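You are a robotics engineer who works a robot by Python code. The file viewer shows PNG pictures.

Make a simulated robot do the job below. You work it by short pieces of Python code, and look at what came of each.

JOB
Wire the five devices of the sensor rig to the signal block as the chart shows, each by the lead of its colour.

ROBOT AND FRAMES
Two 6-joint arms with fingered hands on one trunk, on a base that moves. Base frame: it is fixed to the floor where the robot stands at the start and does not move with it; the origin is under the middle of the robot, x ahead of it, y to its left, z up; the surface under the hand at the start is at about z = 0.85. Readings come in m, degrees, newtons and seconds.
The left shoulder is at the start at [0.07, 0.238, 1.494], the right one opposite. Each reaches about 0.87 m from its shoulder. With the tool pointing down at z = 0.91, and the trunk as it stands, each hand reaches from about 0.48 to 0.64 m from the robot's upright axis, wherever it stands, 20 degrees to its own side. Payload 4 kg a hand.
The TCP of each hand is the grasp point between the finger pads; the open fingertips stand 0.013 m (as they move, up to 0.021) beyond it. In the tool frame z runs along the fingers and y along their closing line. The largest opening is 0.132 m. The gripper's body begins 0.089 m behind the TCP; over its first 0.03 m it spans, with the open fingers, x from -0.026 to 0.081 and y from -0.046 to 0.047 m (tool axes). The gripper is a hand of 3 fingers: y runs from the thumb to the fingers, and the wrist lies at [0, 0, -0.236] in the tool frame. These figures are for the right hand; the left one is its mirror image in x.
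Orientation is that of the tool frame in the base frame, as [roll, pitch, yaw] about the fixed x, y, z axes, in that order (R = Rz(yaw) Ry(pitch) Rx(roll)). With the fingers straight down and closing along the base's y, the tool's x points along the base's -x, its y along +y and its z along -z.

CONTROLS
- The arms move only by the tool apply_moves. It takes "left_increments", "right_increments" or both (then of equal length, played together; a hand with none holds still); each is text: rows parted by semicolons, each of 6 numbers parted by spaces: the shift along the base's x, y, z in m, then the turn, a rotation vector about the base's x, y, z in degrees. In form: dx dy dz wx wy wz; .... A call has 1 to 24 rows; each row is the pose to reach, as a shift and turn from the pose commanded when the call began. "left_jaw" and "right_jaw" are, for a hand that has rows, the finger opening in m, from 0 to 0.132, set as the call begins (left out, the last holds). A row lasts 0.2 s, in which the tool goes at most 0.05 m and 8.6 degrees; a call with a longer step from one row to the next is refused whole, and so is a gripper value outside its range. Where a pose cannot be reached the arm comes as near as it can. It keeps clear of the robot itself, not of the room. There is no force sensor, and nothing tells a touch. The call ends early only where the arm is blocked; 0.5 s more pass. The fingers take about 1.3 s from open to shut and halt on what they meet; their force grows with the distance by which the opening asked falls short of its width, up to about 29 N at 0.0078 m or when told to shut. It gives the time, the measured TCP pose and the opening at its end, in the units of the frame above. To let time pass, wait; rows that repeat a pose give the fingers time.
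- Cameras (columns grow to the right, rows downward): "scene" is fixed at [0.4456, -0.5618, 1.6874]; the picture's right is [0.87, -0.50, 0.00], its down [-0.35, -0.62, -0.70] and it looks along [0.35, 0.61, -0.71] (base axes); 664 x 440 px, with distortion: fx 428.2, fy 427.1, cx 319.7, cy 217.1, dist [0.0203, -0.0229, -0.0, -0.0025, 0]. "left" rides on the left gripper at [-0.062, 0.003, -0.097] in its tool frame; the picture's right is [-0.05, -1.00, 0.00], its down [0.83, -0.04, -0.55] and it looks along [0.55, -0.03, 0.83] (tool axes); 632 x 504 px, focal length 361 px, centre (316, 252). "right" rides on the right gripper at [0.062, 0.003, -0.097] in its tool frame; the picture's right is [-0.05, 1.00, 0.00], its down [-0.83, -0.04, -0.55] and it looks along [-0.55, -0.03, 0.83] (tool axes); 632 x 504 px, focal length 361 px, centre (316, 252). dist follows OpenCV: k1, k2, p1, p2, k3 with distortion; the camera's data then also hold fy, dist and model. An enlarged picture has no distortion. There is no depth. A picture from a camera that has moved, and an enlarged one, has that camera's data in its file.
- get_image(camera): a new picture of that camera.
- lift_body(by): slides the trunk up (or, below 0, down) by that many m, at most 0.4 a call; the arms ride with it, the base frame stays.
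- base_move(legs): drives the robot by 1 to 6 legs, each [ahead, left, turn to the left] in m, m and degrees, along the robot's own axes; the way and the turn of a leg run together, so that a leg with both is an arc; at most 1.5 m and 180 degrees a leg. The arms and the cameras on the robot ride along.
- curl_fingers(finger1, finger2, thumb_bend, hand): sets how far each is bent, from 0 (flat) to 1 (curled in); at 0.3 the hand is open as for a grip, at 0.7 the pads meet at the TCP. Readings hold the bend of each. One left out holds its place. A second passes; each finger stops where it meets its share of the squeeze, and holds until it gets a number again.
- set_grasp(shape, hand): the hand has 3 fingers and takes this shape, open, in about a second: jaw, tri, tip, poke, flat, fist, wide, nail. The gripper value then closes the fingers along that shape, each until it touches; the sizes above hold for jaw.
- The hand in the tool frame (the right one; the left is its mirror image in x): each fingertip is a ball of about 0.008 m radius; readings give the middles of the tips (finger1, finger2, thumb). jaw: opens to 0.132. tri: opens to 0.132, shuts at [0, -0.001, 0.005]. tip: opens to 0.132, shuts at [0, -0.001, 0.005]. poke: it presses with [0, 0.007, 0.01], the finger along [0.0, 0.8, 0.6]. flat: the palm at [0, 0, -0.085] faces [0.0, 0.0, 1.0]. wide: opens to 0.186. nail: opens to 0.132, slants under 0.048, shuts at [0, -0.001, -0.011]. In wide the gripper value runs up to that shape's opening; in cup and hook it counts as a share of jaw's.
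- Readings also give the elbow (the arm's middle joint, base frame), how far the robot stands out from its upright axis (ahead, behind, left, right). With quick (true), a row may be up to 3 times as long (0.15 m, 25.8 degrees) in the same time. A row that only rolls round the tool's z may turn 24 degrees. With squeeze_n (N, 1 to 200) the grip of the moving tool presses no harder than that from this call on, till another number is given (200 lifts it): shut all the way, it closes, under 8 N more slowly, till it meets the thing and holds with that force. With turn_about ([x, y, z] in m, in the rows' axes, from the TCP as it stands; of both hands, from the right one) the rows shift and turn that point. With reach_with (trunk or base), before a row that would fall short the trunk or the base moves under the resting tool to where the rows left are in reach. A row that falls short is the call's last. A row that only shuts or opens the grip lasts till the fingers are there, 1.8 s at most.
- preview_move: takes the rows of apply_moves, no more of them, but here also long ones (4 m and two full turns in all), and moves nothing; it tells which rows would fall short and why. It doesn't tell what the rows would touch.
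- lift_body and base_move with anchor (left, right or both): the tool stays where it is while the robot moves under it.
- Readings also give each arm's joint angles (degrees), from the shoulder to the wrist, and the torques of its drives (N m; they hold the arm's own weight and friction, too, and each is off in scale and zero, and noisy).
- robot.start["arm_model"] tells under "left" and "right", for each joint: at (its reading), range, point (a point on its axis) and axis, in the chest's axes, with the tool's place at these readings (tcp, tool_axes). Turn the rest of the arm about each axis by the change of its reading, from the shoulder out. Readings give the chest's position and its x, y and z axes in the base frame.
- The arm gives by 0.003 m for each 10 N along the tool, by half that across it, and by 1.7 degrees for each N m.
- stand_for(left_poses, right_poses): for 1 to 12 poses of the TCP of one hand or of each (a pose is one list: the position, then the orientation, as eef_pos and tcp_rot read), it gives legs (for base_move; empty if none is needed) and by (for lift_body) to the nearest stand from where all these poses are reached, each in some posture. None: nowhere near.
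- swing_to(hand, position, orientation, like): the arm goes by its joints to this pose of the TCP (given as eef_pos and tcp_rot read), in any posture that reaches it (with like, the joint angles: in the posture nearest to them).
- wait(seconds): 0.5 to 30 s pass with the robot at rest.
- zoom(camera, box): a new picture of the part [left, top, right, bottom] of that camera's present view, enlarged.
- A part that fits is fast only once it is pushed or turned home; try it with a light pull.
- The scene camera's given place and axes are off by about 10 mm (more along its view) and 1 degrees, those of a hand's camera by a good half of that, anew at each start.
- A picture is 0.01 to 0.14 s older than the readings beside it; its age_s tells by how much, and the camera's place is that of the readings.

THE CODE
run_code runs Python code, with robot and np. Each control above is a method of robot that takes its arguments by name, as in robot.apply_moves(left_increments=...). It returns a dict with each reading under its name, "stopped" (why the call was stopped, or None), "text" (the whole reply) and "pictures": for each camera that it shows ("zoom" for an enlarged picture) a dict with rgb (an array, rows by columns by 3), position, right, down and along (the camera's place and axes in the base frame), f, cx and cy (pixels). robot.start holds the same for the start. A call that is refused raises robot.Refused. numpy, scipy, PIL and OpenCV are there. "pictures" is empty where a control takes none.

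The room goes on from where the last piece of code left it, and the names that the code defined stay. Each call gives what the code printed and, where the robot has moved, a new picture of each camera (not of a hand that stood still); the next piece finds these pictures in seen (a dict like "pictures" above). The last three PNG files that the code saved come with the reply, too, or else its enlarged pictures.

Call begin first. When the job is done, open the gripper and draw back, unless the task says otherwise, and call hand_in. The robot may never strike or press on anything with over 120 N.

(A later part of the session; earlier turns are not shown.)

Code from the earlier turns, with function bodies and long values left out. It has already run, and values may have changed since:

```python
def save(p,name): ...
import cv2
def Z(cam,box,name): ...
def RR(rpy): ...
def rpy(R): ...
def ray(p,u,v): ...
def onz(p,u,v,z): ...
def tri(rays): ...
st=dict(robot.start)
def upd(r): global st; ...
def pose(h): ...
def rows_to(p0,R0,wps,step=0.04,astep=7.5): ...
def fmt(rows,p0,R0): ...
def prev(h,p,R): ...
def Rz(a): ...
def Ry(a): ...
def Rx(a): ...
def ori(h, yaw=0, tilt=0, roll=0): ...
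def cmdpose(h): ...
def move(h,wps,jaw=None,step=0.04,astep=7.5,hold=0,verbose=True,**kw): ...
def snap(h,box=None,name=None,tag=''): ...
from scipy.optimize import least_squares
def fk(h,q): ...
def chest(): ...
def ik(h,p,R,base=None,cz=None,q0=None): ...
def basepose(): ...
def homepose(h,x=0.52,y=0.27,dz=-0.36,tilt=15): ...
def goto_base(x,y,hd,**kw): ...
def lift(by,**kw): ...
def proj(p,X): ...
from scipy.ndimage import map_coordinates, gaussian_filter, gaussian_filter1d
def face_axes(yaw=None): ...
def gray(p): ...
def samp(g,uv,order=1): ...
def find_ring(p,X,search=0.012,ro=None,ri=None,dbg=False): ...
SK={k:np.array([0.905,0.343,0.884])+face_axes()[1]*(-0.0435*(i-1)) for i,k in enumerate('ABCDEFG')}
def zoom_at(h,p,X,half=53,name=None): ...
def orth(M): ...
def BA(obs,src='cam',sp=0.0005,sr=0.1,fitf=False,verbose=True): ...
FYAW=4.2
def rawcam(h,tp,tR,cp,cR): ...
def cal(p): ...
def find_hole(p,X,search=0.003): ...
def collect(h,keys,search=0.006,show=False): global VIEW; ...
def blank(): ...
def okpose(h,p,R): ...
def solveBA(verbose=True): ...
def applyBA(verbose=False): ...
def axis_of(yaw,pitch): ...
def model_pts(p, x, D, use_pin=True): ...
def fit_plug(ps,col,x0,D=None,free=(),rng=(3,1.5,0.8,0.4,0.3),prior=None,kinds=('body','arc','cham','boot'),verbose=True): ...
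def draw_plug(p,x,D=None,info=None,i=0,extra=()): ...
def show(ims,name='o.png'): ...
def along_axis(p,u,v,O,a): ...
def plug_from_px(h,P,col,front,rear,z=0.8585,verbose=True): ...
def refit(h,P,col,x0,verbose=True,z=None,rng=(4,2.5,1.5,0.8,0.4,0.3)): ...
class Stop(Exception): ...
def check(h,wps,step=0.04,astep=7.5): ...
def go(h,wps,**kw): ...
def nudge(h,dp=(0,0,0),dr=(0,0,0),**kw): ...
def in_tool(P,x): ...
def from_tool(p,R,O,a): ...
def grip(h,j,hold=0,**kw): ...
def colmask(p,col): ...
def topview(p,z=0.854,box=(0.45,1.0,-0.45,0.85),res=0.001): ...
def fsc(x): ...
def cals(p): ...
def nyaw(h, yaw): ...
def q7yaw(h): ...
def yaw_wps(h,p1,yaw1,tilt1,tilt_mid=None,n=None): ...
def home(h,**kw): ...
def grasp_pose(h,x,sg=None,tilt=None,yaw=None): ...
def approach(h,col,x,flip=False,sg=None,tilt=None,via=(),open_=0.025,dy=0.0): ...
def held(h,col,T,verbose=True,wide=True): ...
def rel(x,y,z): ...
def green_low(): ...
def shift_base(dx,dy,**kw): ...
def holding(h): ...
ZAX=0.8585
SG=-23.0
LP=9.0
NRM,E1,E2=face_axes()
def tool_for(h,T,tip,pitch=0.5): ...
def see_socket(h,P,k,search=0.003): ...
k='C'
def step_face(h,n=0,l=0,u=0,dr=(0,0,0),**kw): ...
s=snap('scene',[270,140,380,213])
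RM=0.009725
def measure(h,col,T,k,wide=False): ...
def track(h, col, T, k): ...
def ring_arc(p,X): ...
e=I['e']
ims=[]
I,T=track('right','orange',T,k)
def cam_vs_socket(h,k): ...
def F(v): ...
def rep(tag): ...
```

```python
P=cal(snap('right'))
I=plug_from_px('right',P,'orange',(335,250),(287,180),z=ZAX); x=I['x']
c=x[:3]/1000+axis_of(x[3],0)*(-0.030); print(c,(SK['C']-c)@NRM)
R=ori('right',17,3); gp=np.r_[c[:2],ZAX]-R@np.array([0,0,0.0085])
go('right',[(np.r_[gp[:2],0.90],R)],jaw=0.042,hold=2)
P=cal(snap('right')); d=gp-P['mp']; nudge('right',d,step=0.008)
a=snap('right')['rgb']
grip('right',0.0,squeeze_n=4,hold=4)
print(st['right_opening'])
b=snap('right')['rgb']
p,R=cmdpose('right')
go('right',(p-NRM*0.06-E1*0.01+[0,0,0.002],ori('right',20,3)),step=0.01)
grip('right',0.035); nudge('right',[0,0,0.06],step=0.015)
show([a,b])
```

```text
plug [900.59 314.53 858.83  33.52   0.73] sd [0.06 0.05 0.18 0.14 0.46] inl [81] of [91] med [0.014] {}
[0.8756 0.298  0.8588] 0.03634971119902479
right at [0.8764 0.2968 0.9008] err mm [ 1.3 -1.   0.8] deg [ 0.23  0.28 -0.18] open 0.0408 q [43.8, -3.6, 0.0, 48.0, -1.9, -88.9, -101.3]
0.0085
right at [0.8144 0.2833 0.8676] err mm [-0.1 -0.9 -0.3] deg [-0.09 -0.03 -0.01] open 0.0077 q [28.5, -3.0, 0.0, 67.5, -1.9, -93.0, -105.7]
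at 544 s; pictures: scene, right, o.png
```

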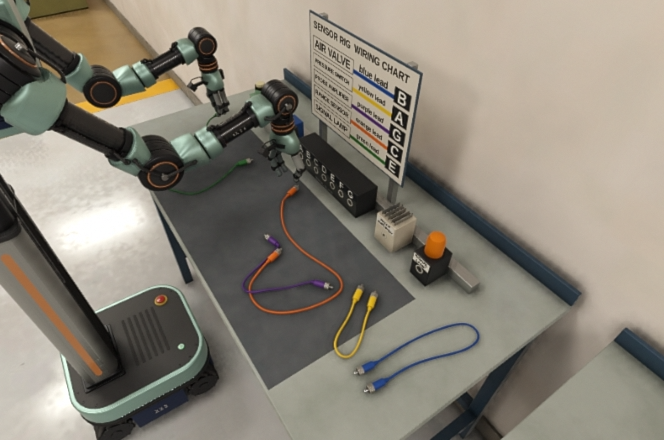

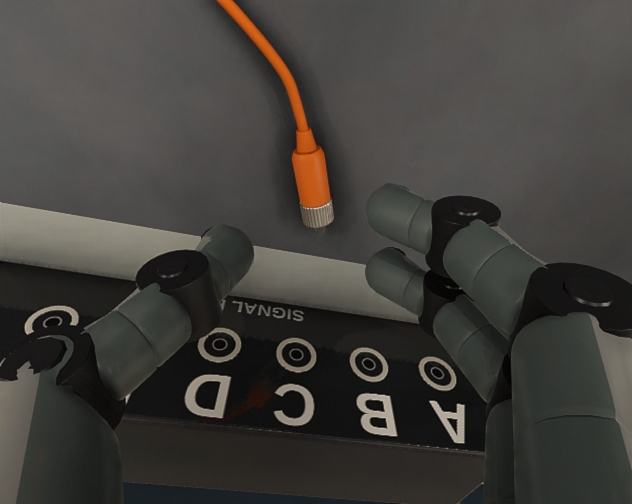

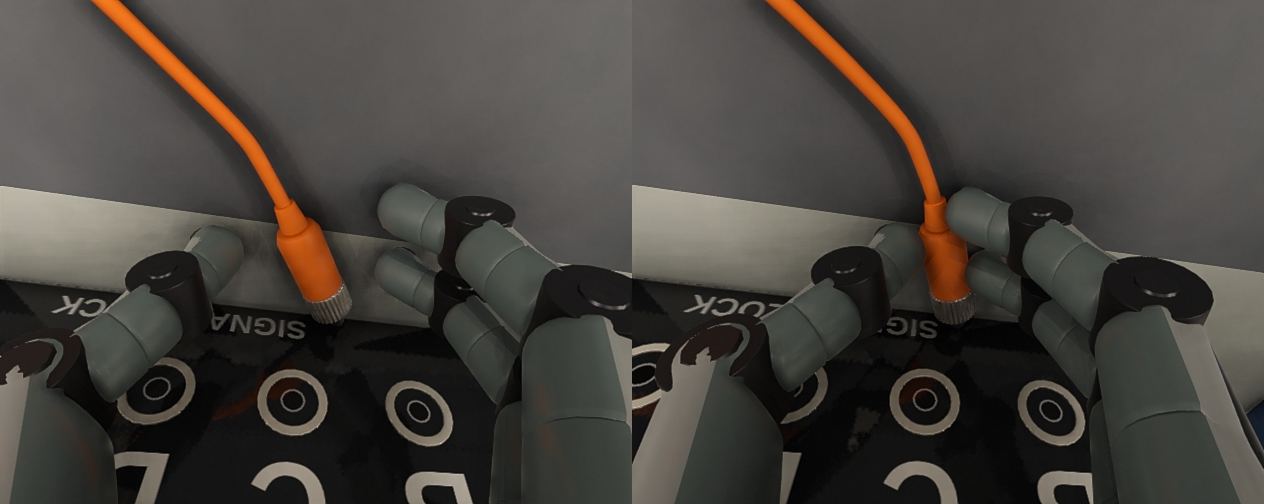

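```python
P=cal(snap('right'))
I=plug_from_px('right',P,'orange',(318,220),(308,152),z=ZAX); xO=I['x']
nudge('right',[-0.02,0,0.01])
upd(robot.set_grasp(shape='nail',hand='right'))
ims=[]
for j in (0.04,0.026,0.02,0.013):
    grip('right',j,hold=2,squeeze_n=200); print(j,st['right_opening'],st['right_fingertips'])
    if j in(0.026,0.013): ims.append(snap('right',[160,150,470,397])['rgb'])
s=snap('scene',[240,130,350,203])
show(ims+[s['rgb']])
```

```text
plug [843.6  296.1  858.33  25.18   1.11] sd [0.06 0.03 0.16 0.06 0.43] inl [88] of [91] med [0.006] {}
0.04 0.0397 [[0.0114, 0.0278, -0.011], [-0.0116, 0.0282, -0.0113], [-0.0005, -0.0289, -0.0116]]
0.026 0.0254 [[0.0118, 0.0211, -0.0111], [-0.0106, 0.0206, -0.011], [0.0, -0.0223, -0.012]]
0.02 0.0197 [[0.0119, 0.0181, -0.0103], [-0.0118, 0.0179, -0.0109], [-0.0001, -0.0187, -0.0128]]
0.013 0.0126 [[0.0123, 0.0138, -0.0107], [-0.0115, 0.0143, -0.0105], [0.0002, -0.0153, -0.0118]]
at 553 s; pictures: scene, right, o.png
```

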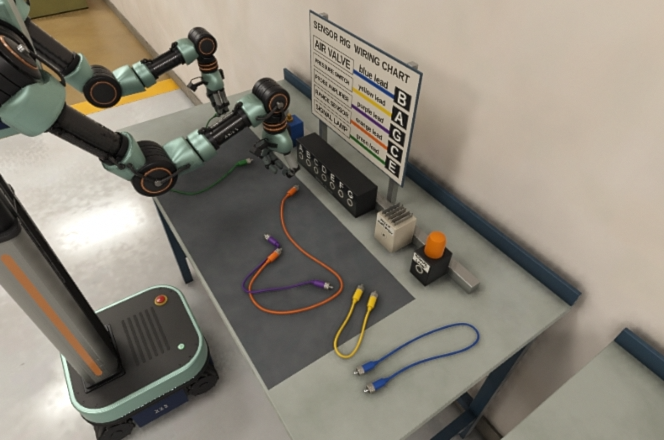

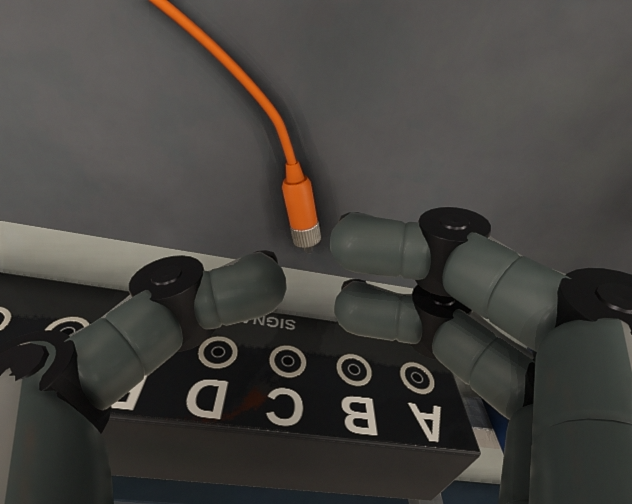

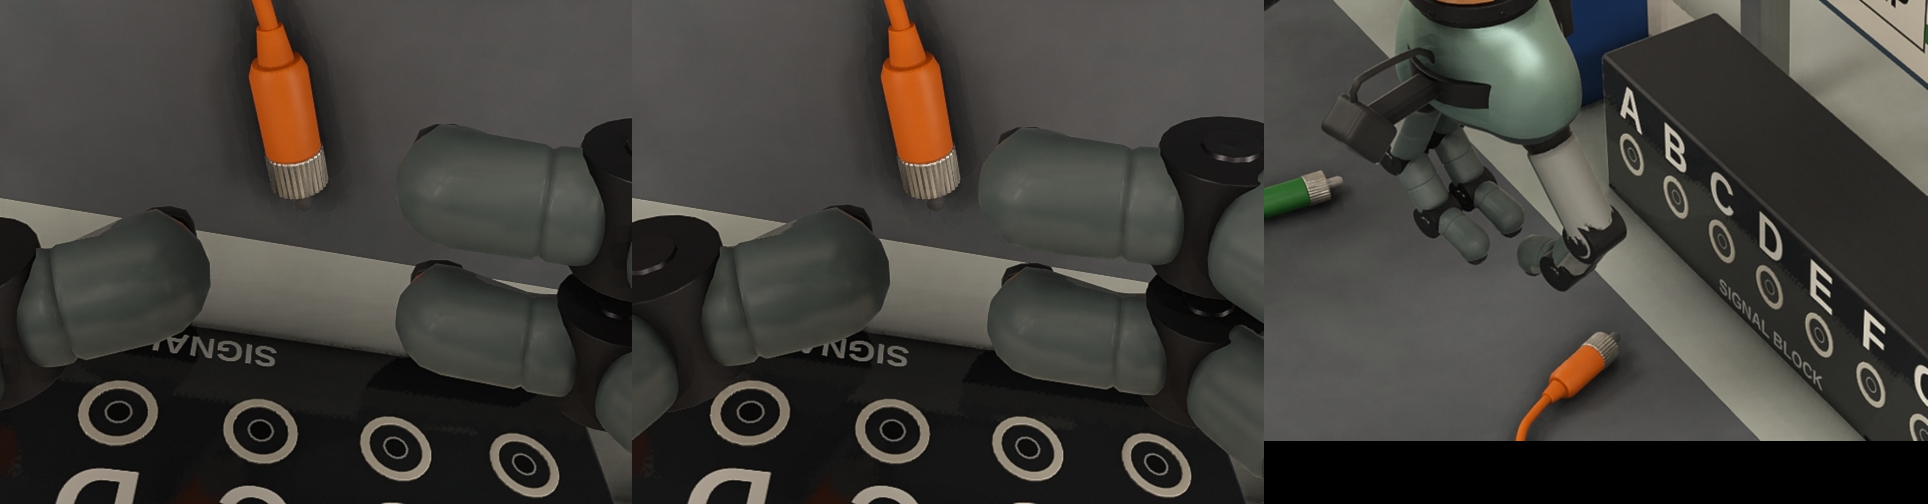

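```python
upd(robot.set_grasp(shape='jaw',hand='right'))
grip('right',0.04,hold=2)
def pick(h,col,x,deep=0.0060,sq=10,**kw):
    I,T=approach(h,col,x,**kw)
    for it in range(2):
        zc=(T[0]-T[1]*0.022)[2]; dx=abs(T[0][0])*1000+SG
        if zc<deep+0.0003 and abs(dx)<0.9: break
        nudge(h,np.array([0,0,-min(0.0015,max(0,zc-deep))])+axis_of(I['x'][3],0)*(dx/1000 if abs(dx)>=0.9 else 0))
        P=cal(snap(h)); I=refit(h,P,col,I['x'],z=ZAX,verbose=False,rng=(2.5,1.5,0.8,0.4)); T=in_tool(P,I['x']); print(' deeper: tcp z',round(P['mp'][2],4),'T',T[0]*1000)
    grip(h,0.0,squeeze_n=sq,hold=2)
    nudge(h,[0,0,0.033],step=0.008)
    holding(h)
    I3,T=held(h,col,T); print(' tips',st[h+'_fingertips'])
    return I3,T
SG=-23.0
I,T=pick('right','orange',xO)
k='C'
p,R=tool_for('right',T,SK[k]-NRM*0.02)
go('right',[(p,R)],step=0.012,astep=5)
I1,T=measure('right','orange',T,k)
grip('right',0.0,squeeze_n=200,hold=2)
I2,T=measure('right','orange',T,k,wide=True); print(st['right_fingertips'])
show([I1['im'],I2['im']])
```

```text
plug [843.68 296.   858.82  25.19   1.19] sd [0.05 0.03 0.16 0.05 0.43] inl [86] of [91] med [0.008] {}
plug [844.5  296.02 858.43  25.15   1.02] sd [0.06 0.03 0.13 0.06 0.38] inl [85] of [91] med [0.012] {}
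plug [844.15 295.52 858.42  25.19   0.65] sd [0.06 0.03 0.12 0.06 0.35] inl [85] of [91] med [0.01] {}
tcp [0.8219 0.286  0.8653] in tool [-23.917   -0.9025   7.6066] [-0.9998 -0.0011  0.0205] 0.0245
 deeper: tcp z 0.8649 T [-23.489   -1.1225   7.2392]
 deeper: tcp z 0.8647 T [-23.3103  -1.7611   6.9123]
plug [844.45 297.74 889.24  24.41   0.31] sd [0.08 0.06 0.15 0.09 0.54] inl [49] of [56] med [0.012] {}
  in tool [-22.8924  -0.8696   7.6946] [-0.9995 -0.0148  0.0275] open 0.0092
 tips [[0.0127, 0.0118, 0.0041], [-0.0116, 0.0118, 0.0054], [-0.0001, -0.0135, 0.0038]]
right at [0.8594 0.2995 0.898 ] err mm [-0.2 -0.6  0.3] deg [0.01 0.18 0.35] open 0.0092 q [40.3, -4.3, 0.0, 53.5, -3.3, -91.8, -89.6]
hole-tip n,l,u [19.99  1.01 -0.04] ring yaw,pitch [0.3 0.7] inl [50] T [-22.9  -0.7   7.8] | hole-SK [0.2 0.2 0.2] r 3.23 70 | ring (np.float64(9.7), 90)
hole-tip n,l,u [20.02  1.37 -0.17] ring yaw,pitch [-0.   0.8] inl [44] T [-23.1  -1.1   7.6] | hole-SK [0.1 0.2 0.2] r 3.24 69 | ring (np.float64(9.712), 90)
[[0.0124, 0.01, 0.0052], [-0.0123, 0.0114, 0.0051], [-0.0001, -0.0135, 0.0038]]
at 573 s; pictures: scene, right, left, o.png
```

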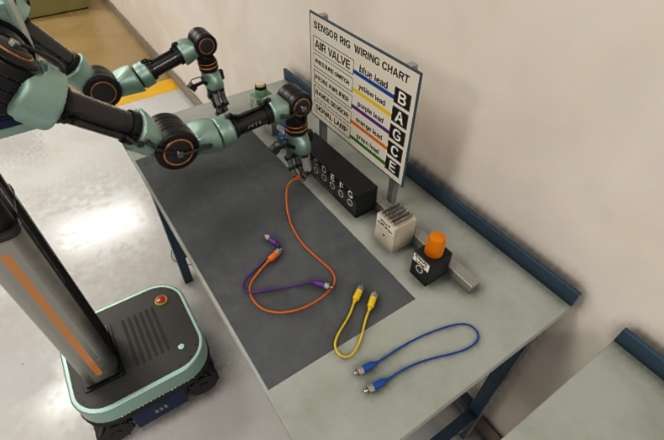

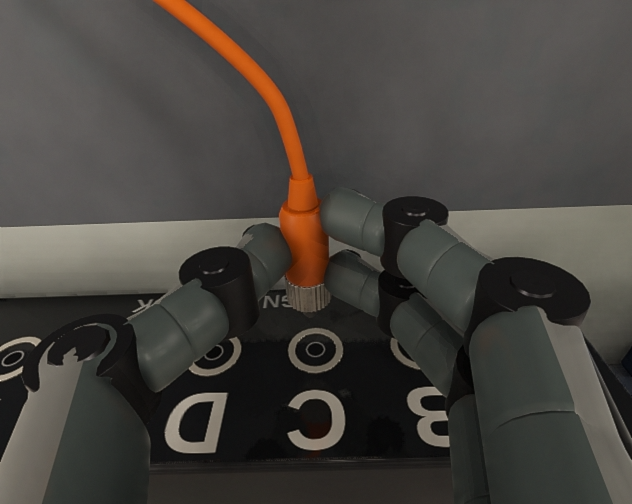

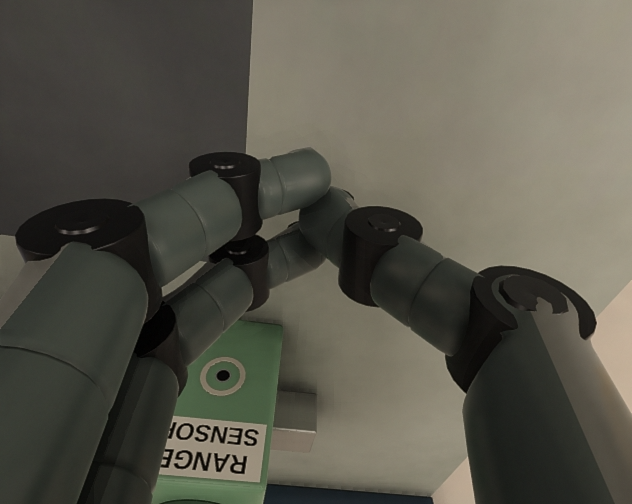

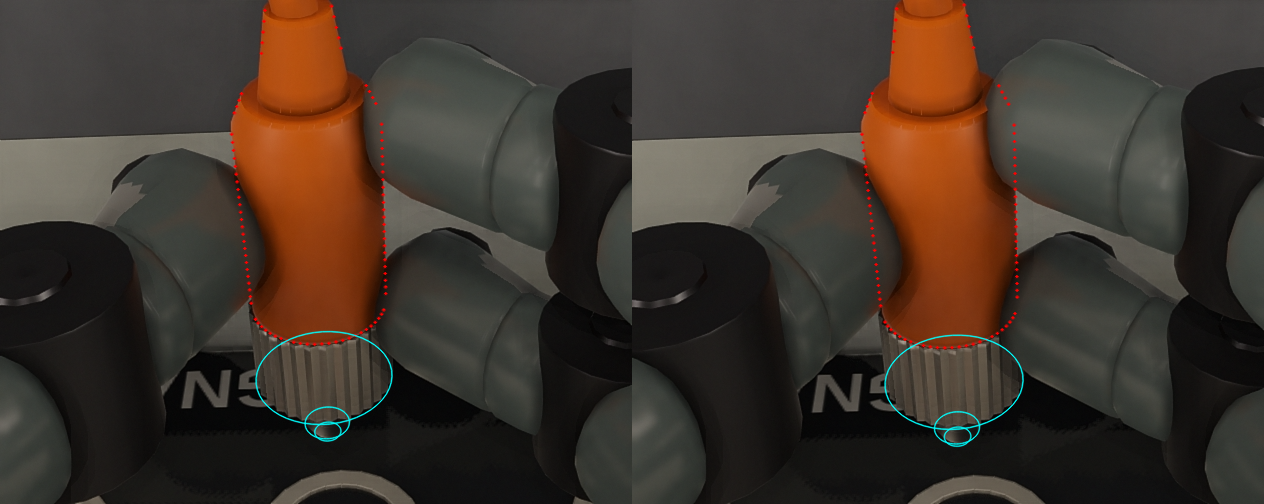

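```python
print(st['left_opening'],st['time'])
S=snap('scene'); m=colmask(S,'green'); n,lab,stt,cen=cv2.connectedComponentsWithStats(m.astype('uint8')); print([(tuple(np.round(c)),s[4]) for c,s in zip(cen[1:],stt[1:]) if s[4]>3])
a=snap('scene',[90,80,330,240]); b=snap('scene',[0,200,300,400])
show([a['rgb'],b['rgb']])
```

```text
0.0 571.1
[((np.float64(368.0), np.float64(150.0)), np.int32(65))]
at 573 s; pictures: o.png
```

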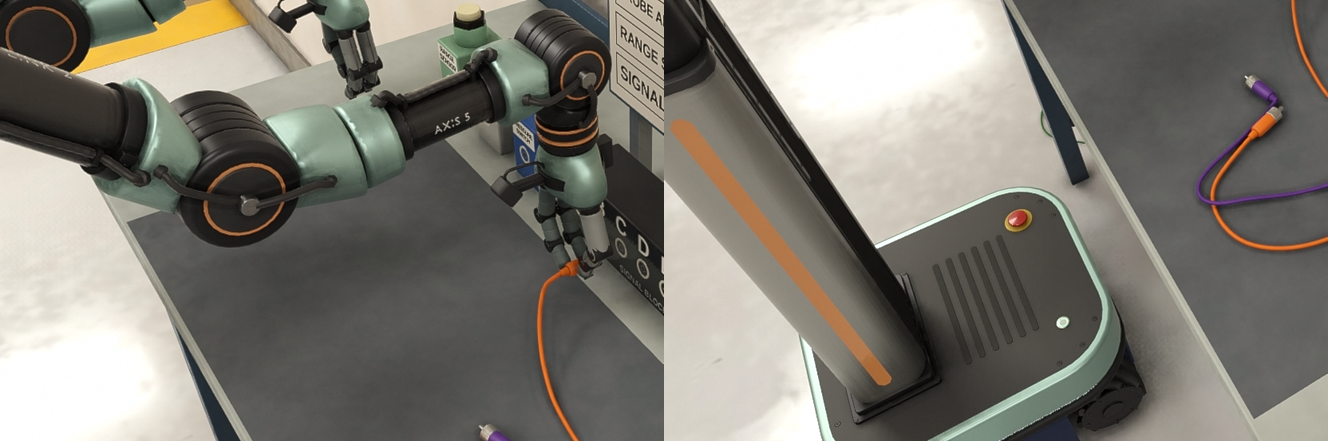

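```python
def track(h,col,T,k):
    I,T=held(h,col,T,verbose=False,wide=False); P=I['P']
    tip=I['x'][:3]/1000+axis_of(*I['x'][3:])*LP/1000; e=F((SK[k]-tip)*1000)
    z=cal(zoom_at(h,P,SK[k]+E2*0.002)); fr=ring_arc(z,SK[k]); n0=l0=np.nan
    if fr is not None:
        d=fr-P['position']; X=P['position']+d*(tip[2]-P['position'][2])/d[2]; v=F((X-tip)*1000); n0,l0=v[0],v[1]
    print('t',st['time'],'read n,l,u',np.round(e,2),'image n0,l %.2f %.2f'%(n0,l0),'yaw,pitch',np.round([I['x'][3]-FYAW,I['x'][4]],1),'inl',I['inl'],'T',np.round(T[0]*1000,1),'lag',np.round(F((cmdpose(h)[0]-P['mp'])*1000),1),'tq',st[h+'_joint torques'][:6])
    I['sock']=draw_plug(z,I['x']); I['z']=z; I['e']=e; I['n0']=n0; I['l0']=l0; return I,T
h='right'; col='orange'
e=I2['e']; step_face(h,e[0]-7,e[1],e[2],step=0.005)
I,T=measure(h,col,T,k); e=I['e']
step_face(h,e[0]-2.0,e[1],e[2],step=0.003); ims=[]
I,T=track(h,col,T,k); ims.append(I['sock']); T0=T
step_face(h,2.5,I['l0']*0.8); I,T=track(h,col,T,k); ims.append(I['sock'])
step_face(h,1.5); I,T=track(h,col,T,k); ims.append(I['sock'])
show(ims)
```

```text
hole-tip n,l,u [ 6.34 -1.15  0.88] ring yaw,pitch [-0.1  0.3] inl [44] T [-23.1  -1.1   7.8] | hole-SK [-0.  -0.1  0.2] r 3.23 70 | ring (np.float64(9.729), 72)
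t 574.2 read n,l,u [ 1.14 -1.35 -0.81] image n0,l 1.04 -0.65 yaw,pitch [-0.   0.4] inl [44] T [-23.1  -1.1   7.8] lag [-1.3 -1.2 -0.3] tq [17.22, -1.62, -0.86, 6.44, 0.05, 0.03]
t 574.9 read n,l,u [-1.89  0.35 -1.44] image n0,l -2.78 0.16 yaw,pitch [0.1 0.5] inl [43] T [-23.1  -1.1   7.7] lag [-1.9  0.1 -0.8] tq [16.54, -1.97, -0.7, 7.08, -0.09, 0.05]
t 575.5 read n,l,u [-1.84  0.13  0.7 ] image n0,l -0.63 0.12 yaw,pitch [ 0.7 -1.7] inl [43] T [-22.9  -0.8   8.7] lag [-0.5  0.2 -0.1] tq [18.55, -0.52, -0.74, 6.84, -0.19, 0.58]
at 576 s; pictures: scene, right, o.png
```

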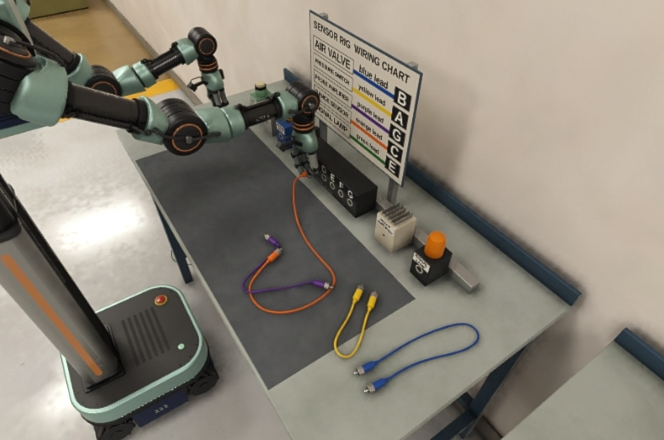

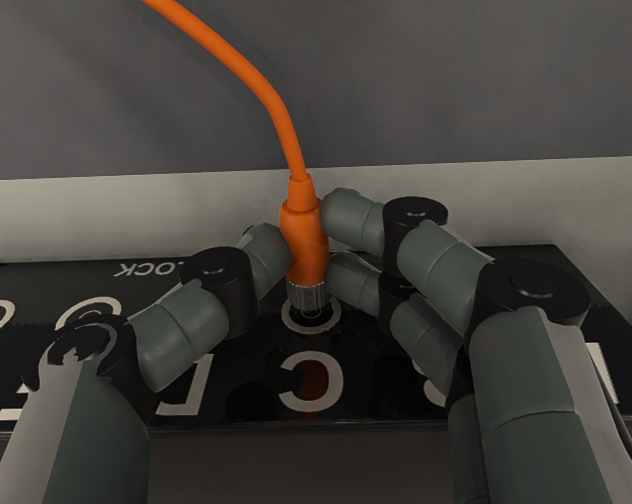

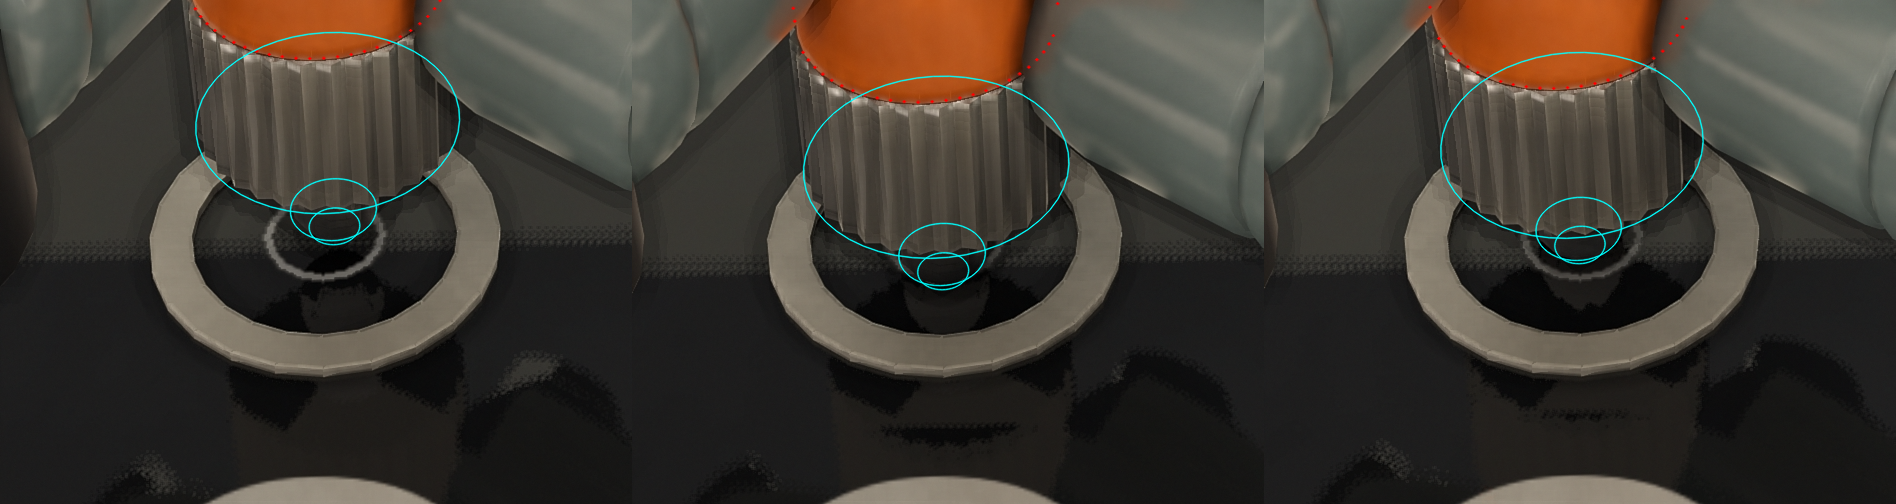

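```python
ims=[]
for n,u in [(1.0,-1.0),(1.5,0),(1.5,0)]:
    step_face(h,n,0,u); holding(h); I,T=track(h,col,T,k); ims.append(I['sock'])
    if T[0][2]>0.0098 or abs(I['x'][4])>5: print('slipping'); break
show(ims)
```

```text
t 576.0 read n,l,u [-2.76  0.28  0.46] image n0,l -1.64 0.10 yaw,pitch [ 0.9 -0.9] inl [43] T [-22.8  -0.7   8.4] lag [-0.5  0.4 -0.9] tq [18.46, -1.77, -1.01, 7.36, -0.34, 0.87]
t 576.3 read n,l,u [-2.89  0.22  0.52] image n0,l -1.75 0.14 yaw,pitch [ 1.2 -0.7] inl [43] T [-22.7  -0.6   8.3] lag [ 0.8  0.6 -0.7] tq [18.51, -0.28, -0.79, 6.97, -0.25, 0.91]
t 577.0 read n,l,u [-4.83  0.02  0.41] image n0,l -3.02 0.03 yaw,pitch [1.  0.5] inl [43] T [-22.7  -0.7   7.8] lag [ 0.3  0.3 -0.1] tq [19.43, -0.5, -1.01, 7.59, -0.36, 1.54]
at 577 s; pictures: scene, o.png
```

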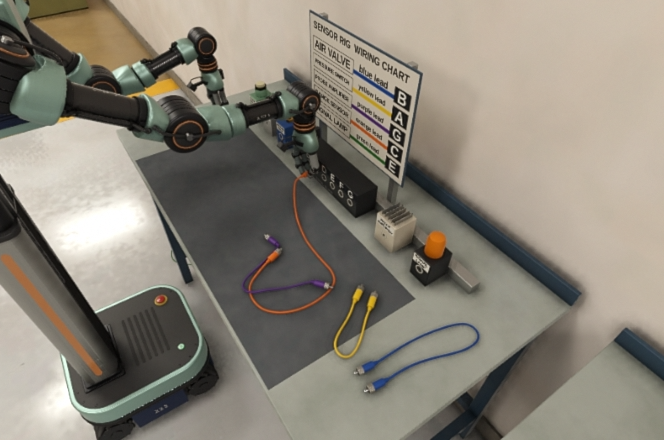

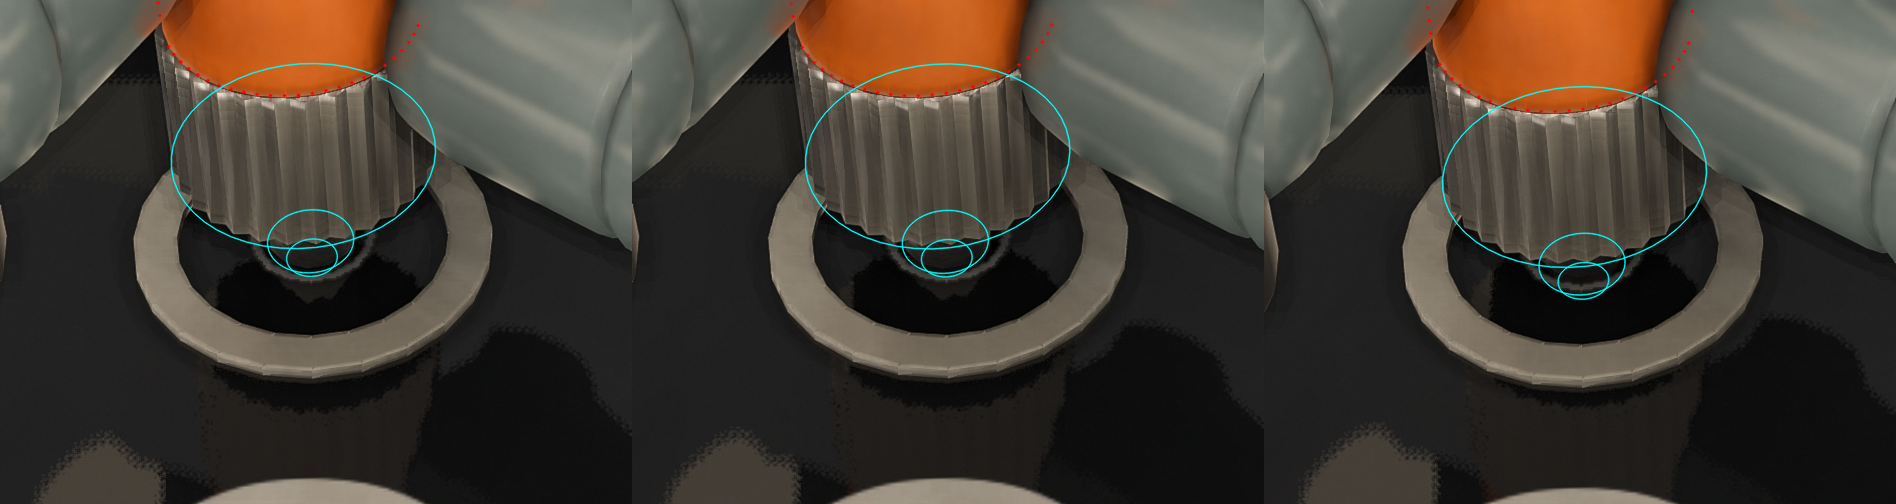

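```python
ims=[]
for i in range(6):
    step_face(h,1.5); holding(h); I,T=track(h,col,T,k); ims.append(I['sock'])
    if T[0][2]>0.0098 or abs(I['x'][4])>5: print('slipping'); break
    if abs(st[h+'_joint torques'][5])>4.5: print('firm'); break
show(ims[-2:]+[I['im']])
```

```text
t 577.5 read n,l,u [-5.08  0.51  0.3 ] image n0,l -3.80 0.06 yaw,pitch [ 1.2 -0.4] inl [44] T [-22.6  -0.6   8.1] lag [ 1.4  0.9 -0.7] tq [20.03, -0.21, -0.94, 8.05, -0.45, 1.77]
t 578.1 read n,l,u [-5.52  0.31 -0.14] image n0,l -4.22 0.03 yaw,pitch [ 1.2 -0.7] inl [44] T [-22.5  -0.6   8.1] lag [ 2.4  0.7 -1.2] tq [20.79, -1.19, -0.8, 8.53, -0.46, 2.11]
t 578.5 read n,l,u [-5.34  0.25  0.61] image n0,l -4.46 0.09 yaw,pitch [1.5 0.3] inl [43] T [-22.5  -0.4   7.7] lag [4.1 0.9 0.1] tq [20.77, 0.64, -0.62, 8.37, -0.63, 2.27]
t 578.8 read n,l,u [-6.43 -0.36  1.28] image n0,l -5.20 0.08 yaw,pitch [ 1.6 -0.3] inl [45] T [-22.3  -0.4   7.8] lag [4.3 0.3 0.5] tq [21.46, 0.48, -0.71, 9.26, -0.65, 2.95]
t 579.3 read n,l,u [-6.79 -0.26  1.36] image n0,l -5.50 0.12 yaw,pitch [ 1.3 -0.3] inl [44] T [-22.3  -0.4   7.9] lag [5.4 0.3 0.5] tq [21.74, 0.72, -0.83, 9.88, -0.72, 3.33]
t 580.1 read n,l,u [-10.    -0.31   0.49] image n0,l -8.57 0.04 yaw,pitch [ 0.9 -0.1] inl [44] T [-22.3  -0.5   7.8] lag [ 3.7 -0.  -0.2] tq [21.29, -0.1, -1.25, 9.04, -0.57, 2.52]
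at 580 s; pictures: scene, right, o.png
```

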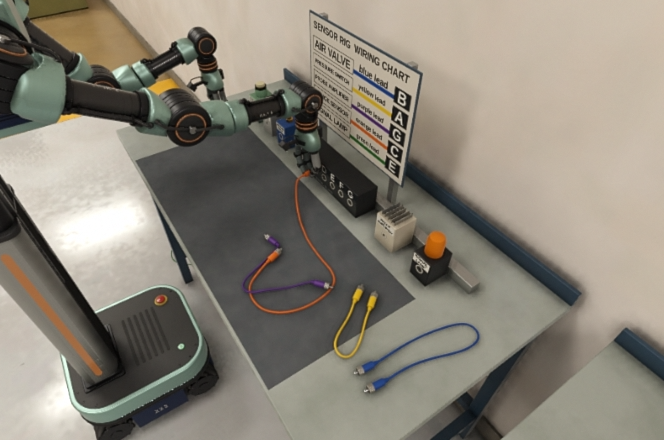

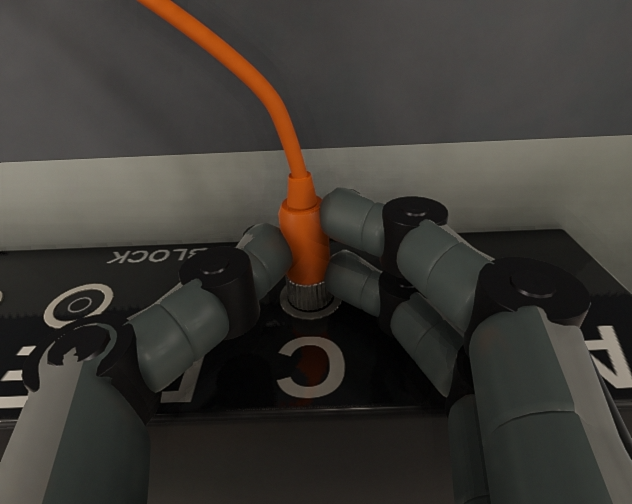

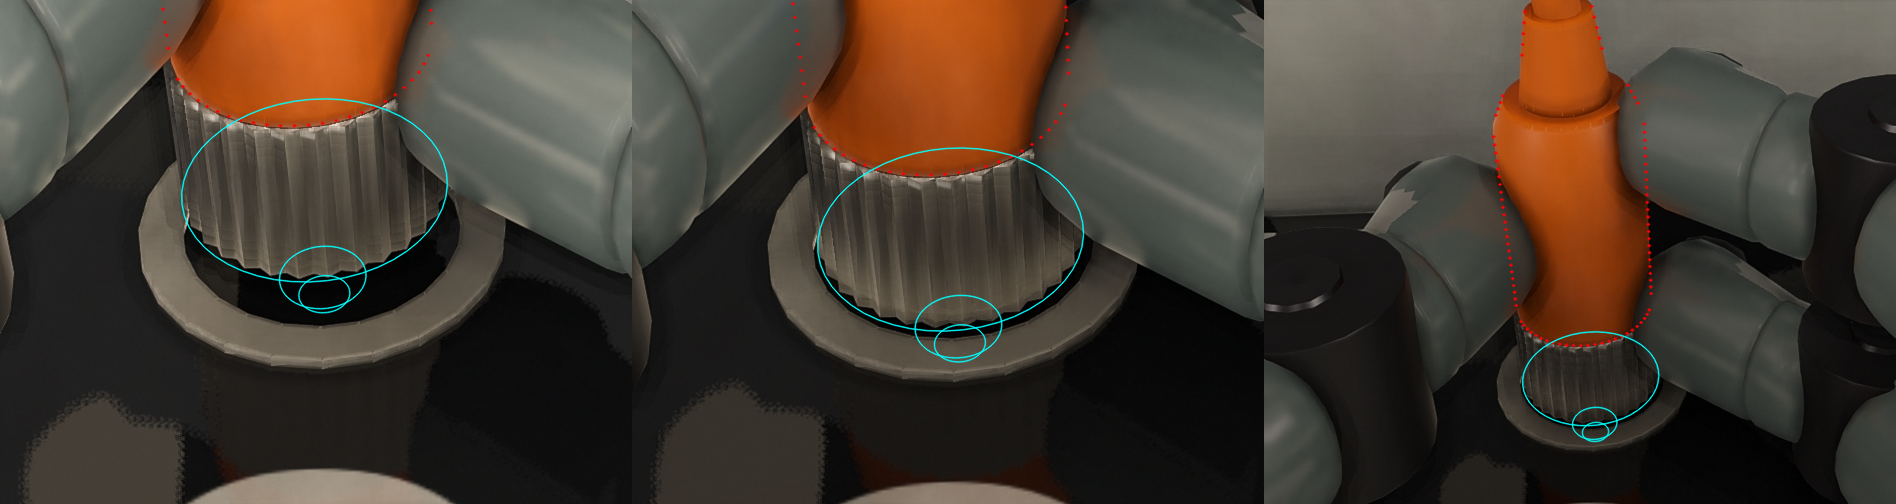

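```python
ims=[]
step_face(h,1.5); I,T=track(h,col,T,k)
step_face(h,-4.5); I,T=track(h,col,T,k)
step_face(h,-2.0); I,T=track(h,col,T,k); ims.append(I['sock'])
tq=st[h+'_joint torques'][5]
if tq>-0.5:
    step_face(h,-1.2); I,T=track(h,col,T,k); ims.append(I['sock'])
step_face(h,1.2)
grip(h,0.026,hold=2)
I,T=track(h,col,T,k); ims.append(I['sock'])
step_face(h,-4,0,0); step_face(h,-6,0,45,step=0.01)
P=cal(snap(h)); z=zoom_at(h,P,SK[k]-NRM*0.015,70); s=snap('scene',[270,140,380,213])
show(ims,'o.png'); show([z['rgb'],s['rgb']],'o2.png')
```

```text
t 580.8 read n,l,u [-11.03   0.58   1.09] image n0,l -9.48 -0.01 yaw,pitch [ 0.9 -0.3] inl [43] T [-22.3  -0.5   7.8] lag [4.2 0.9 0.3] tq [21.77, -0.01, -1.06, 8.94, -0.6, 2.79]
t 581.3 read n,l,u [-10.47   0.62  -0.02] image n0,l -9.44 0.04 yaw,pitch [ 0.8 -0.3] inl [44] T [-22.6  -0.5   8.1] lag [ 0.6  0.9 -0.9] tq [18.51, -0.63, -0.99, 7.66, -0.68, 0.9]
t 581.8 read n,l,u [-10.25   0.39   0.93] image n0,l -9.32 0.03 yaw,pitch [ 0.8 -0.6] inl [44] T [-22.8  -0.5   8.3] lag [-0.9  0.7 -0.1] tq [16.73, 0.47, -1.13, 6.65, -0.76, -0.07]
t 582.0 read n,l,u [-10.22   0.36   0.83] image n0,l -9.35 0.03 yaw,pitch [ 0.8 -0.5] inl [44] T [-22.9  -0.5   8.4] lag [-2.   0.7 -0.2] tq [16.87, 0.23, -0.77, 6.04, -0.77, -0.22]
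t 584.5 read n,l,u [-10.55  -0.55   1.21] image n0,l -9.61 -0.24 yaw,pitch [1.3 0.2] inl [88] T [-25.1   0.3   8.1] lag [1.  0.7 0.6] tq [17.02, -1.2, -0.62, 6.71, -0.05, 0.09]
at 587 s; pictures: scene, right, o.png, o2.png
```

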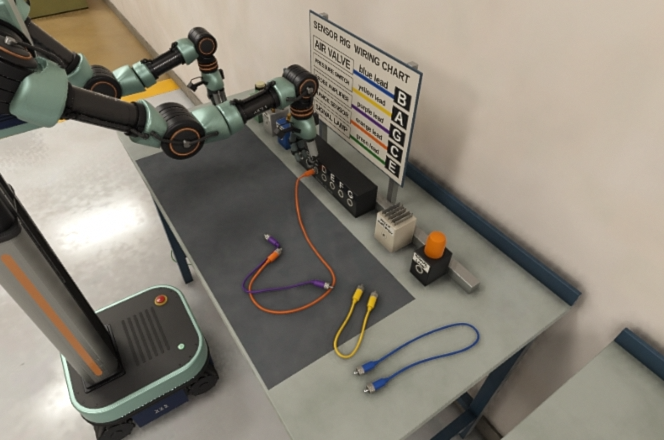

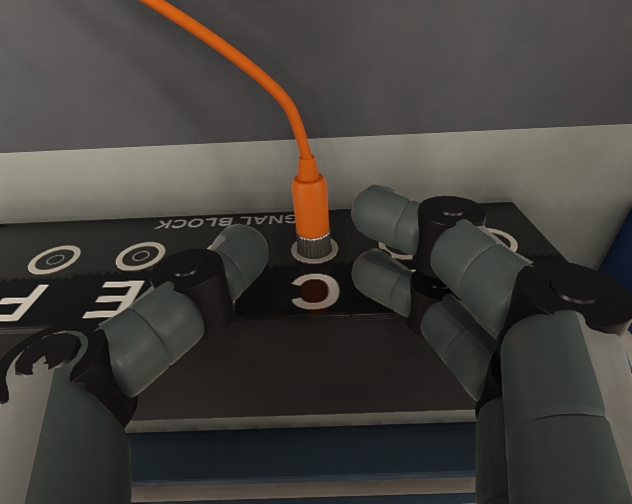

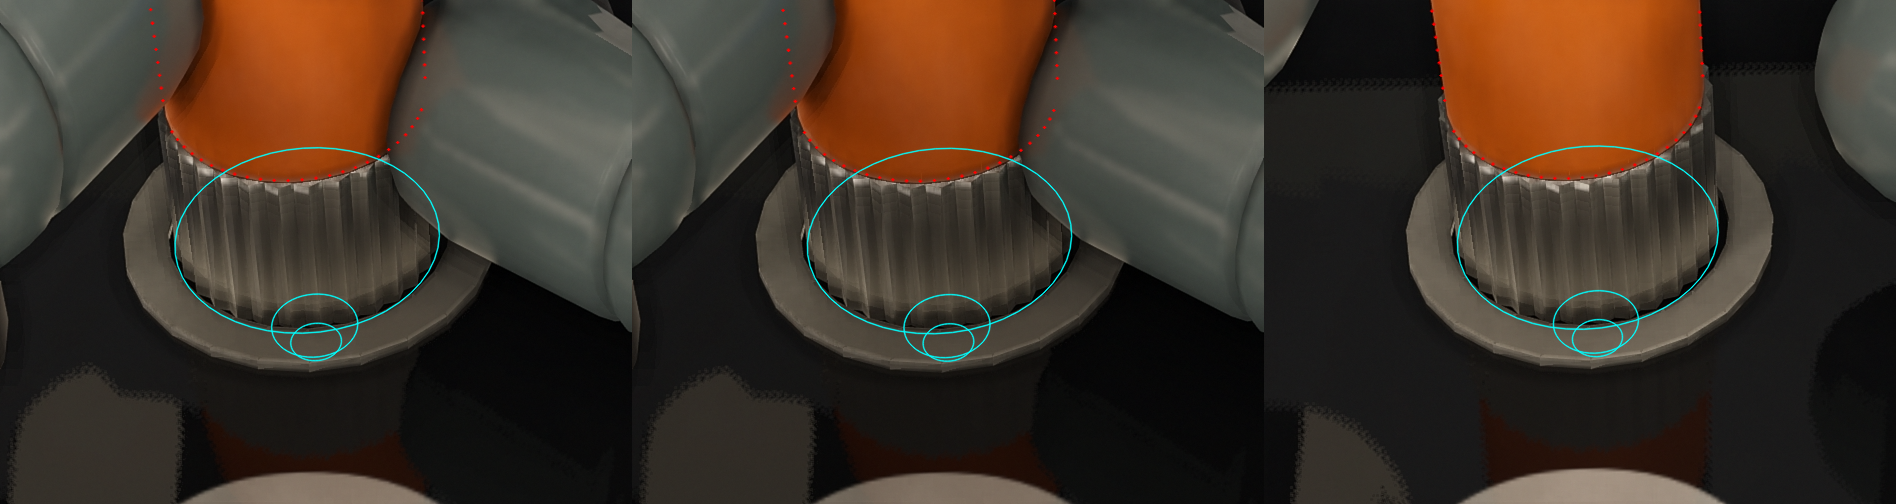

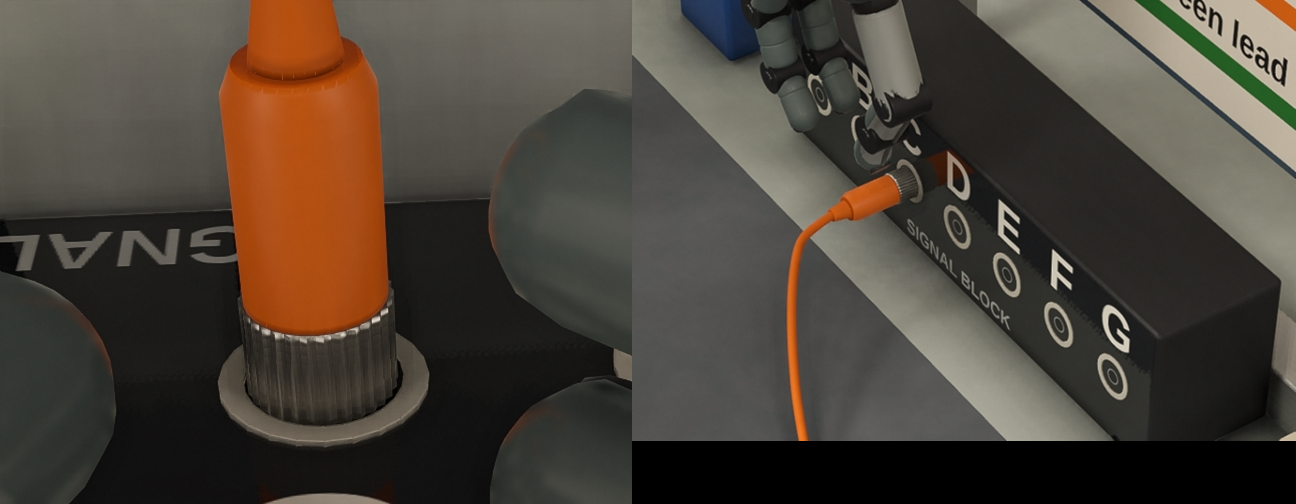

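```python
step_face('right',-60,0,30,step=0.03)
home('right'); grip('left',0.05); home('left')
goto_base(0.225,0.29,4.0)
print(st['chest position'])
go('right',([0.73,0.0,0.955],ori('right',-40,5)),jaw=0.07)
P=cal(snap('right')); show([topview(cals(snap('scene',[200,170,420,390])),box=(0.5,0.97,-0.3,0.35))])
```

```text
right at [0.7575 0.2163 1.0077] err mm [-0.1 -2.8 -0.6] deg [ 0.1  -0.09  0.13] open 0.0264 q [16.0, 8.7, 0.0, 111.2, 9.4, -111.7, -86.6]
left at [0.7302 0.7603 1.0108] err mm [1.8 2.  2.1] deg [0.1  0.01 0.13] open 0.0498 q [16.7, 7.6, 0.0, 110.7, 8.1, -112.0, -87.2]
base None [0.2218, 0.2966, 3.9] [0.227, 0.2945, 1.3692]
[0.227, 0.2945, 1.3692]
right at [0.7307 0.0022 0.9559] err mm [0.7 2.2 0.9] deg [-0.09  0.2  -0.22] open 0.0695 q [14.0, 16.0, 0.0, 103.0, 13.4, -113.3, -43.5]
at 596 s; pictures: scene, right, left, o.png
```

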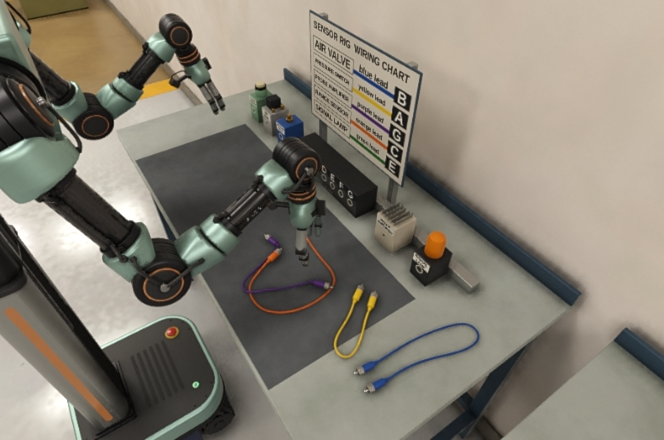

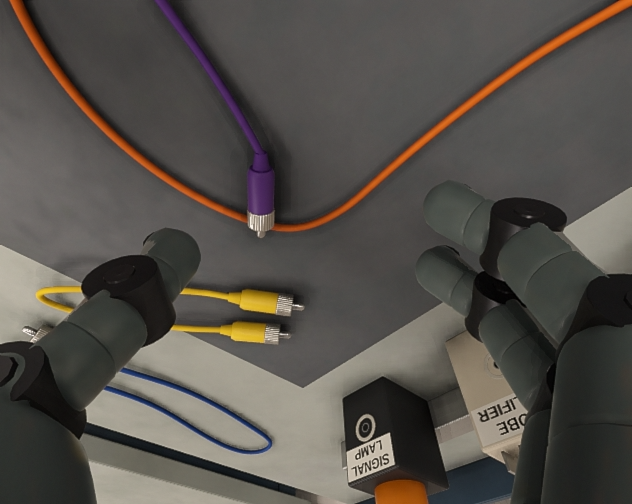

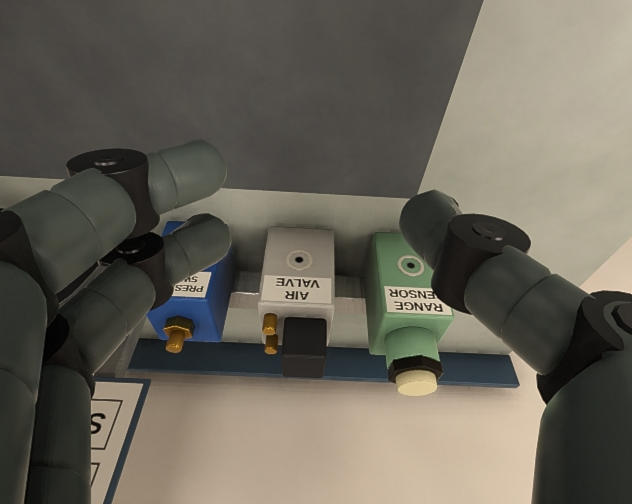

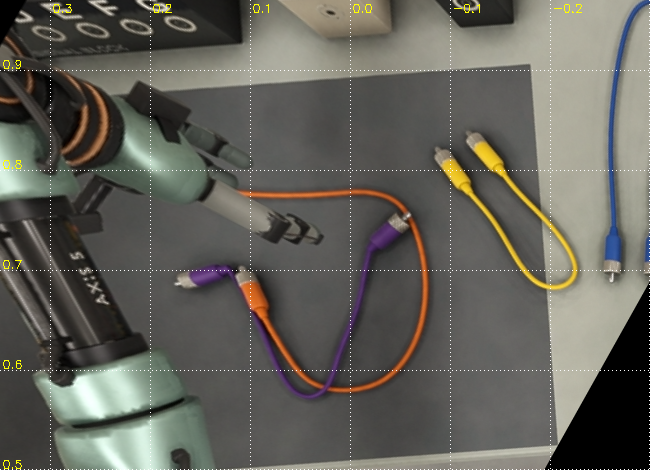

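```python
h='right'; col='purple'
I=plug_from_px(h,P,col,(261,228),(261,168),z=ZAX)
show([I['im']])
if abs(I['x'][2]-858.5)<1.5 and abs(I['x'][4])<3.5:
    I,T=pick(h,col,I['x'])
    k='amp'
    p,R=tool_for(h,T,SK[k]-NRM*0.02)
    pc,Rc=cmdpose(h)
    go(h,[(pc+[0.01,0,0.03],Rc),(p-NRM*0.05+[0,0,0.02],R),(p,R)],step=0.012,astep=5); holding(h)
    I1,T=measure(h,col,T,k)
    show([I['im'],I1['im'],I1['sock']])
```

```text
plug [750.01 -58.15 858.82 -48.79   2.04] sd [0.06 0.08 0.17 0.07 0.45] inl [86] of [91] med [0.01] {}
plug [749.25 -57.64 858.01 -48.75   1.66] sd [0.04 0.05 0.15 0.06 0.41] inl [83] of [91] med [0.01] {}
plug [749.62 -58.03 858.73 -48.74   1.86] sd [0.04 0.05 0.14 0.06 0.41] inl [80] of [91] med [0.015] {}
plug [749.64 -59.03 857.68 -48.8    1.58] sd [0.04 0.05 0.12 0.06 0.36] inl [83] of [91] med [0.017] {}
tcp [ 0.7355 -0.0416  0.8648] in tool [-22.1724  -0.9821   7.8885] [-1.     -0.0038  0.0065] 0.0256
 deeper: tcp z 0.8649 T [-22.3281  -1.4232   6.9551]
 deeper: tcp z 0.8648 T [-22.3766  -1.8743   6.7184]
plug [748.23 -57.93 889.35 -50.5    0.08] sd [0.08 0.08 0.14 0.08 0.54] inl [47] of [60] med [0.018] {}
  in tool [-21.1464  -0.5927   7.2828] [-0.9992 -0.0249  0.0315] open 0.0123
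 tips [[0.0125, 0.0131, 0.0047], [-0.012, 0.0129, 0.0055], [-0.0005, -0.0141, 0.0031]]
right at [ 0.8862 -0.0094  0.8956] err mm [ 1.5  1.7 -1.4] deg [-0.26  0.18 -0.24] open 0.0122 q [45.8, 11.2, 0.0, 42.4, 7.9, -86.4, -99.5]
hole-tip n,l,u [17.96 -1.32  1.55] ring yaw,pitch [-0.1  1.1] inl [51] T [-20.7  -0.6   8.3] | hole-SK [-0.6  0.1 -0.1] r 3.27 69 | ring (np.float64(9.787), 89)
at 609 s; pictures: scene, right, o.png
```

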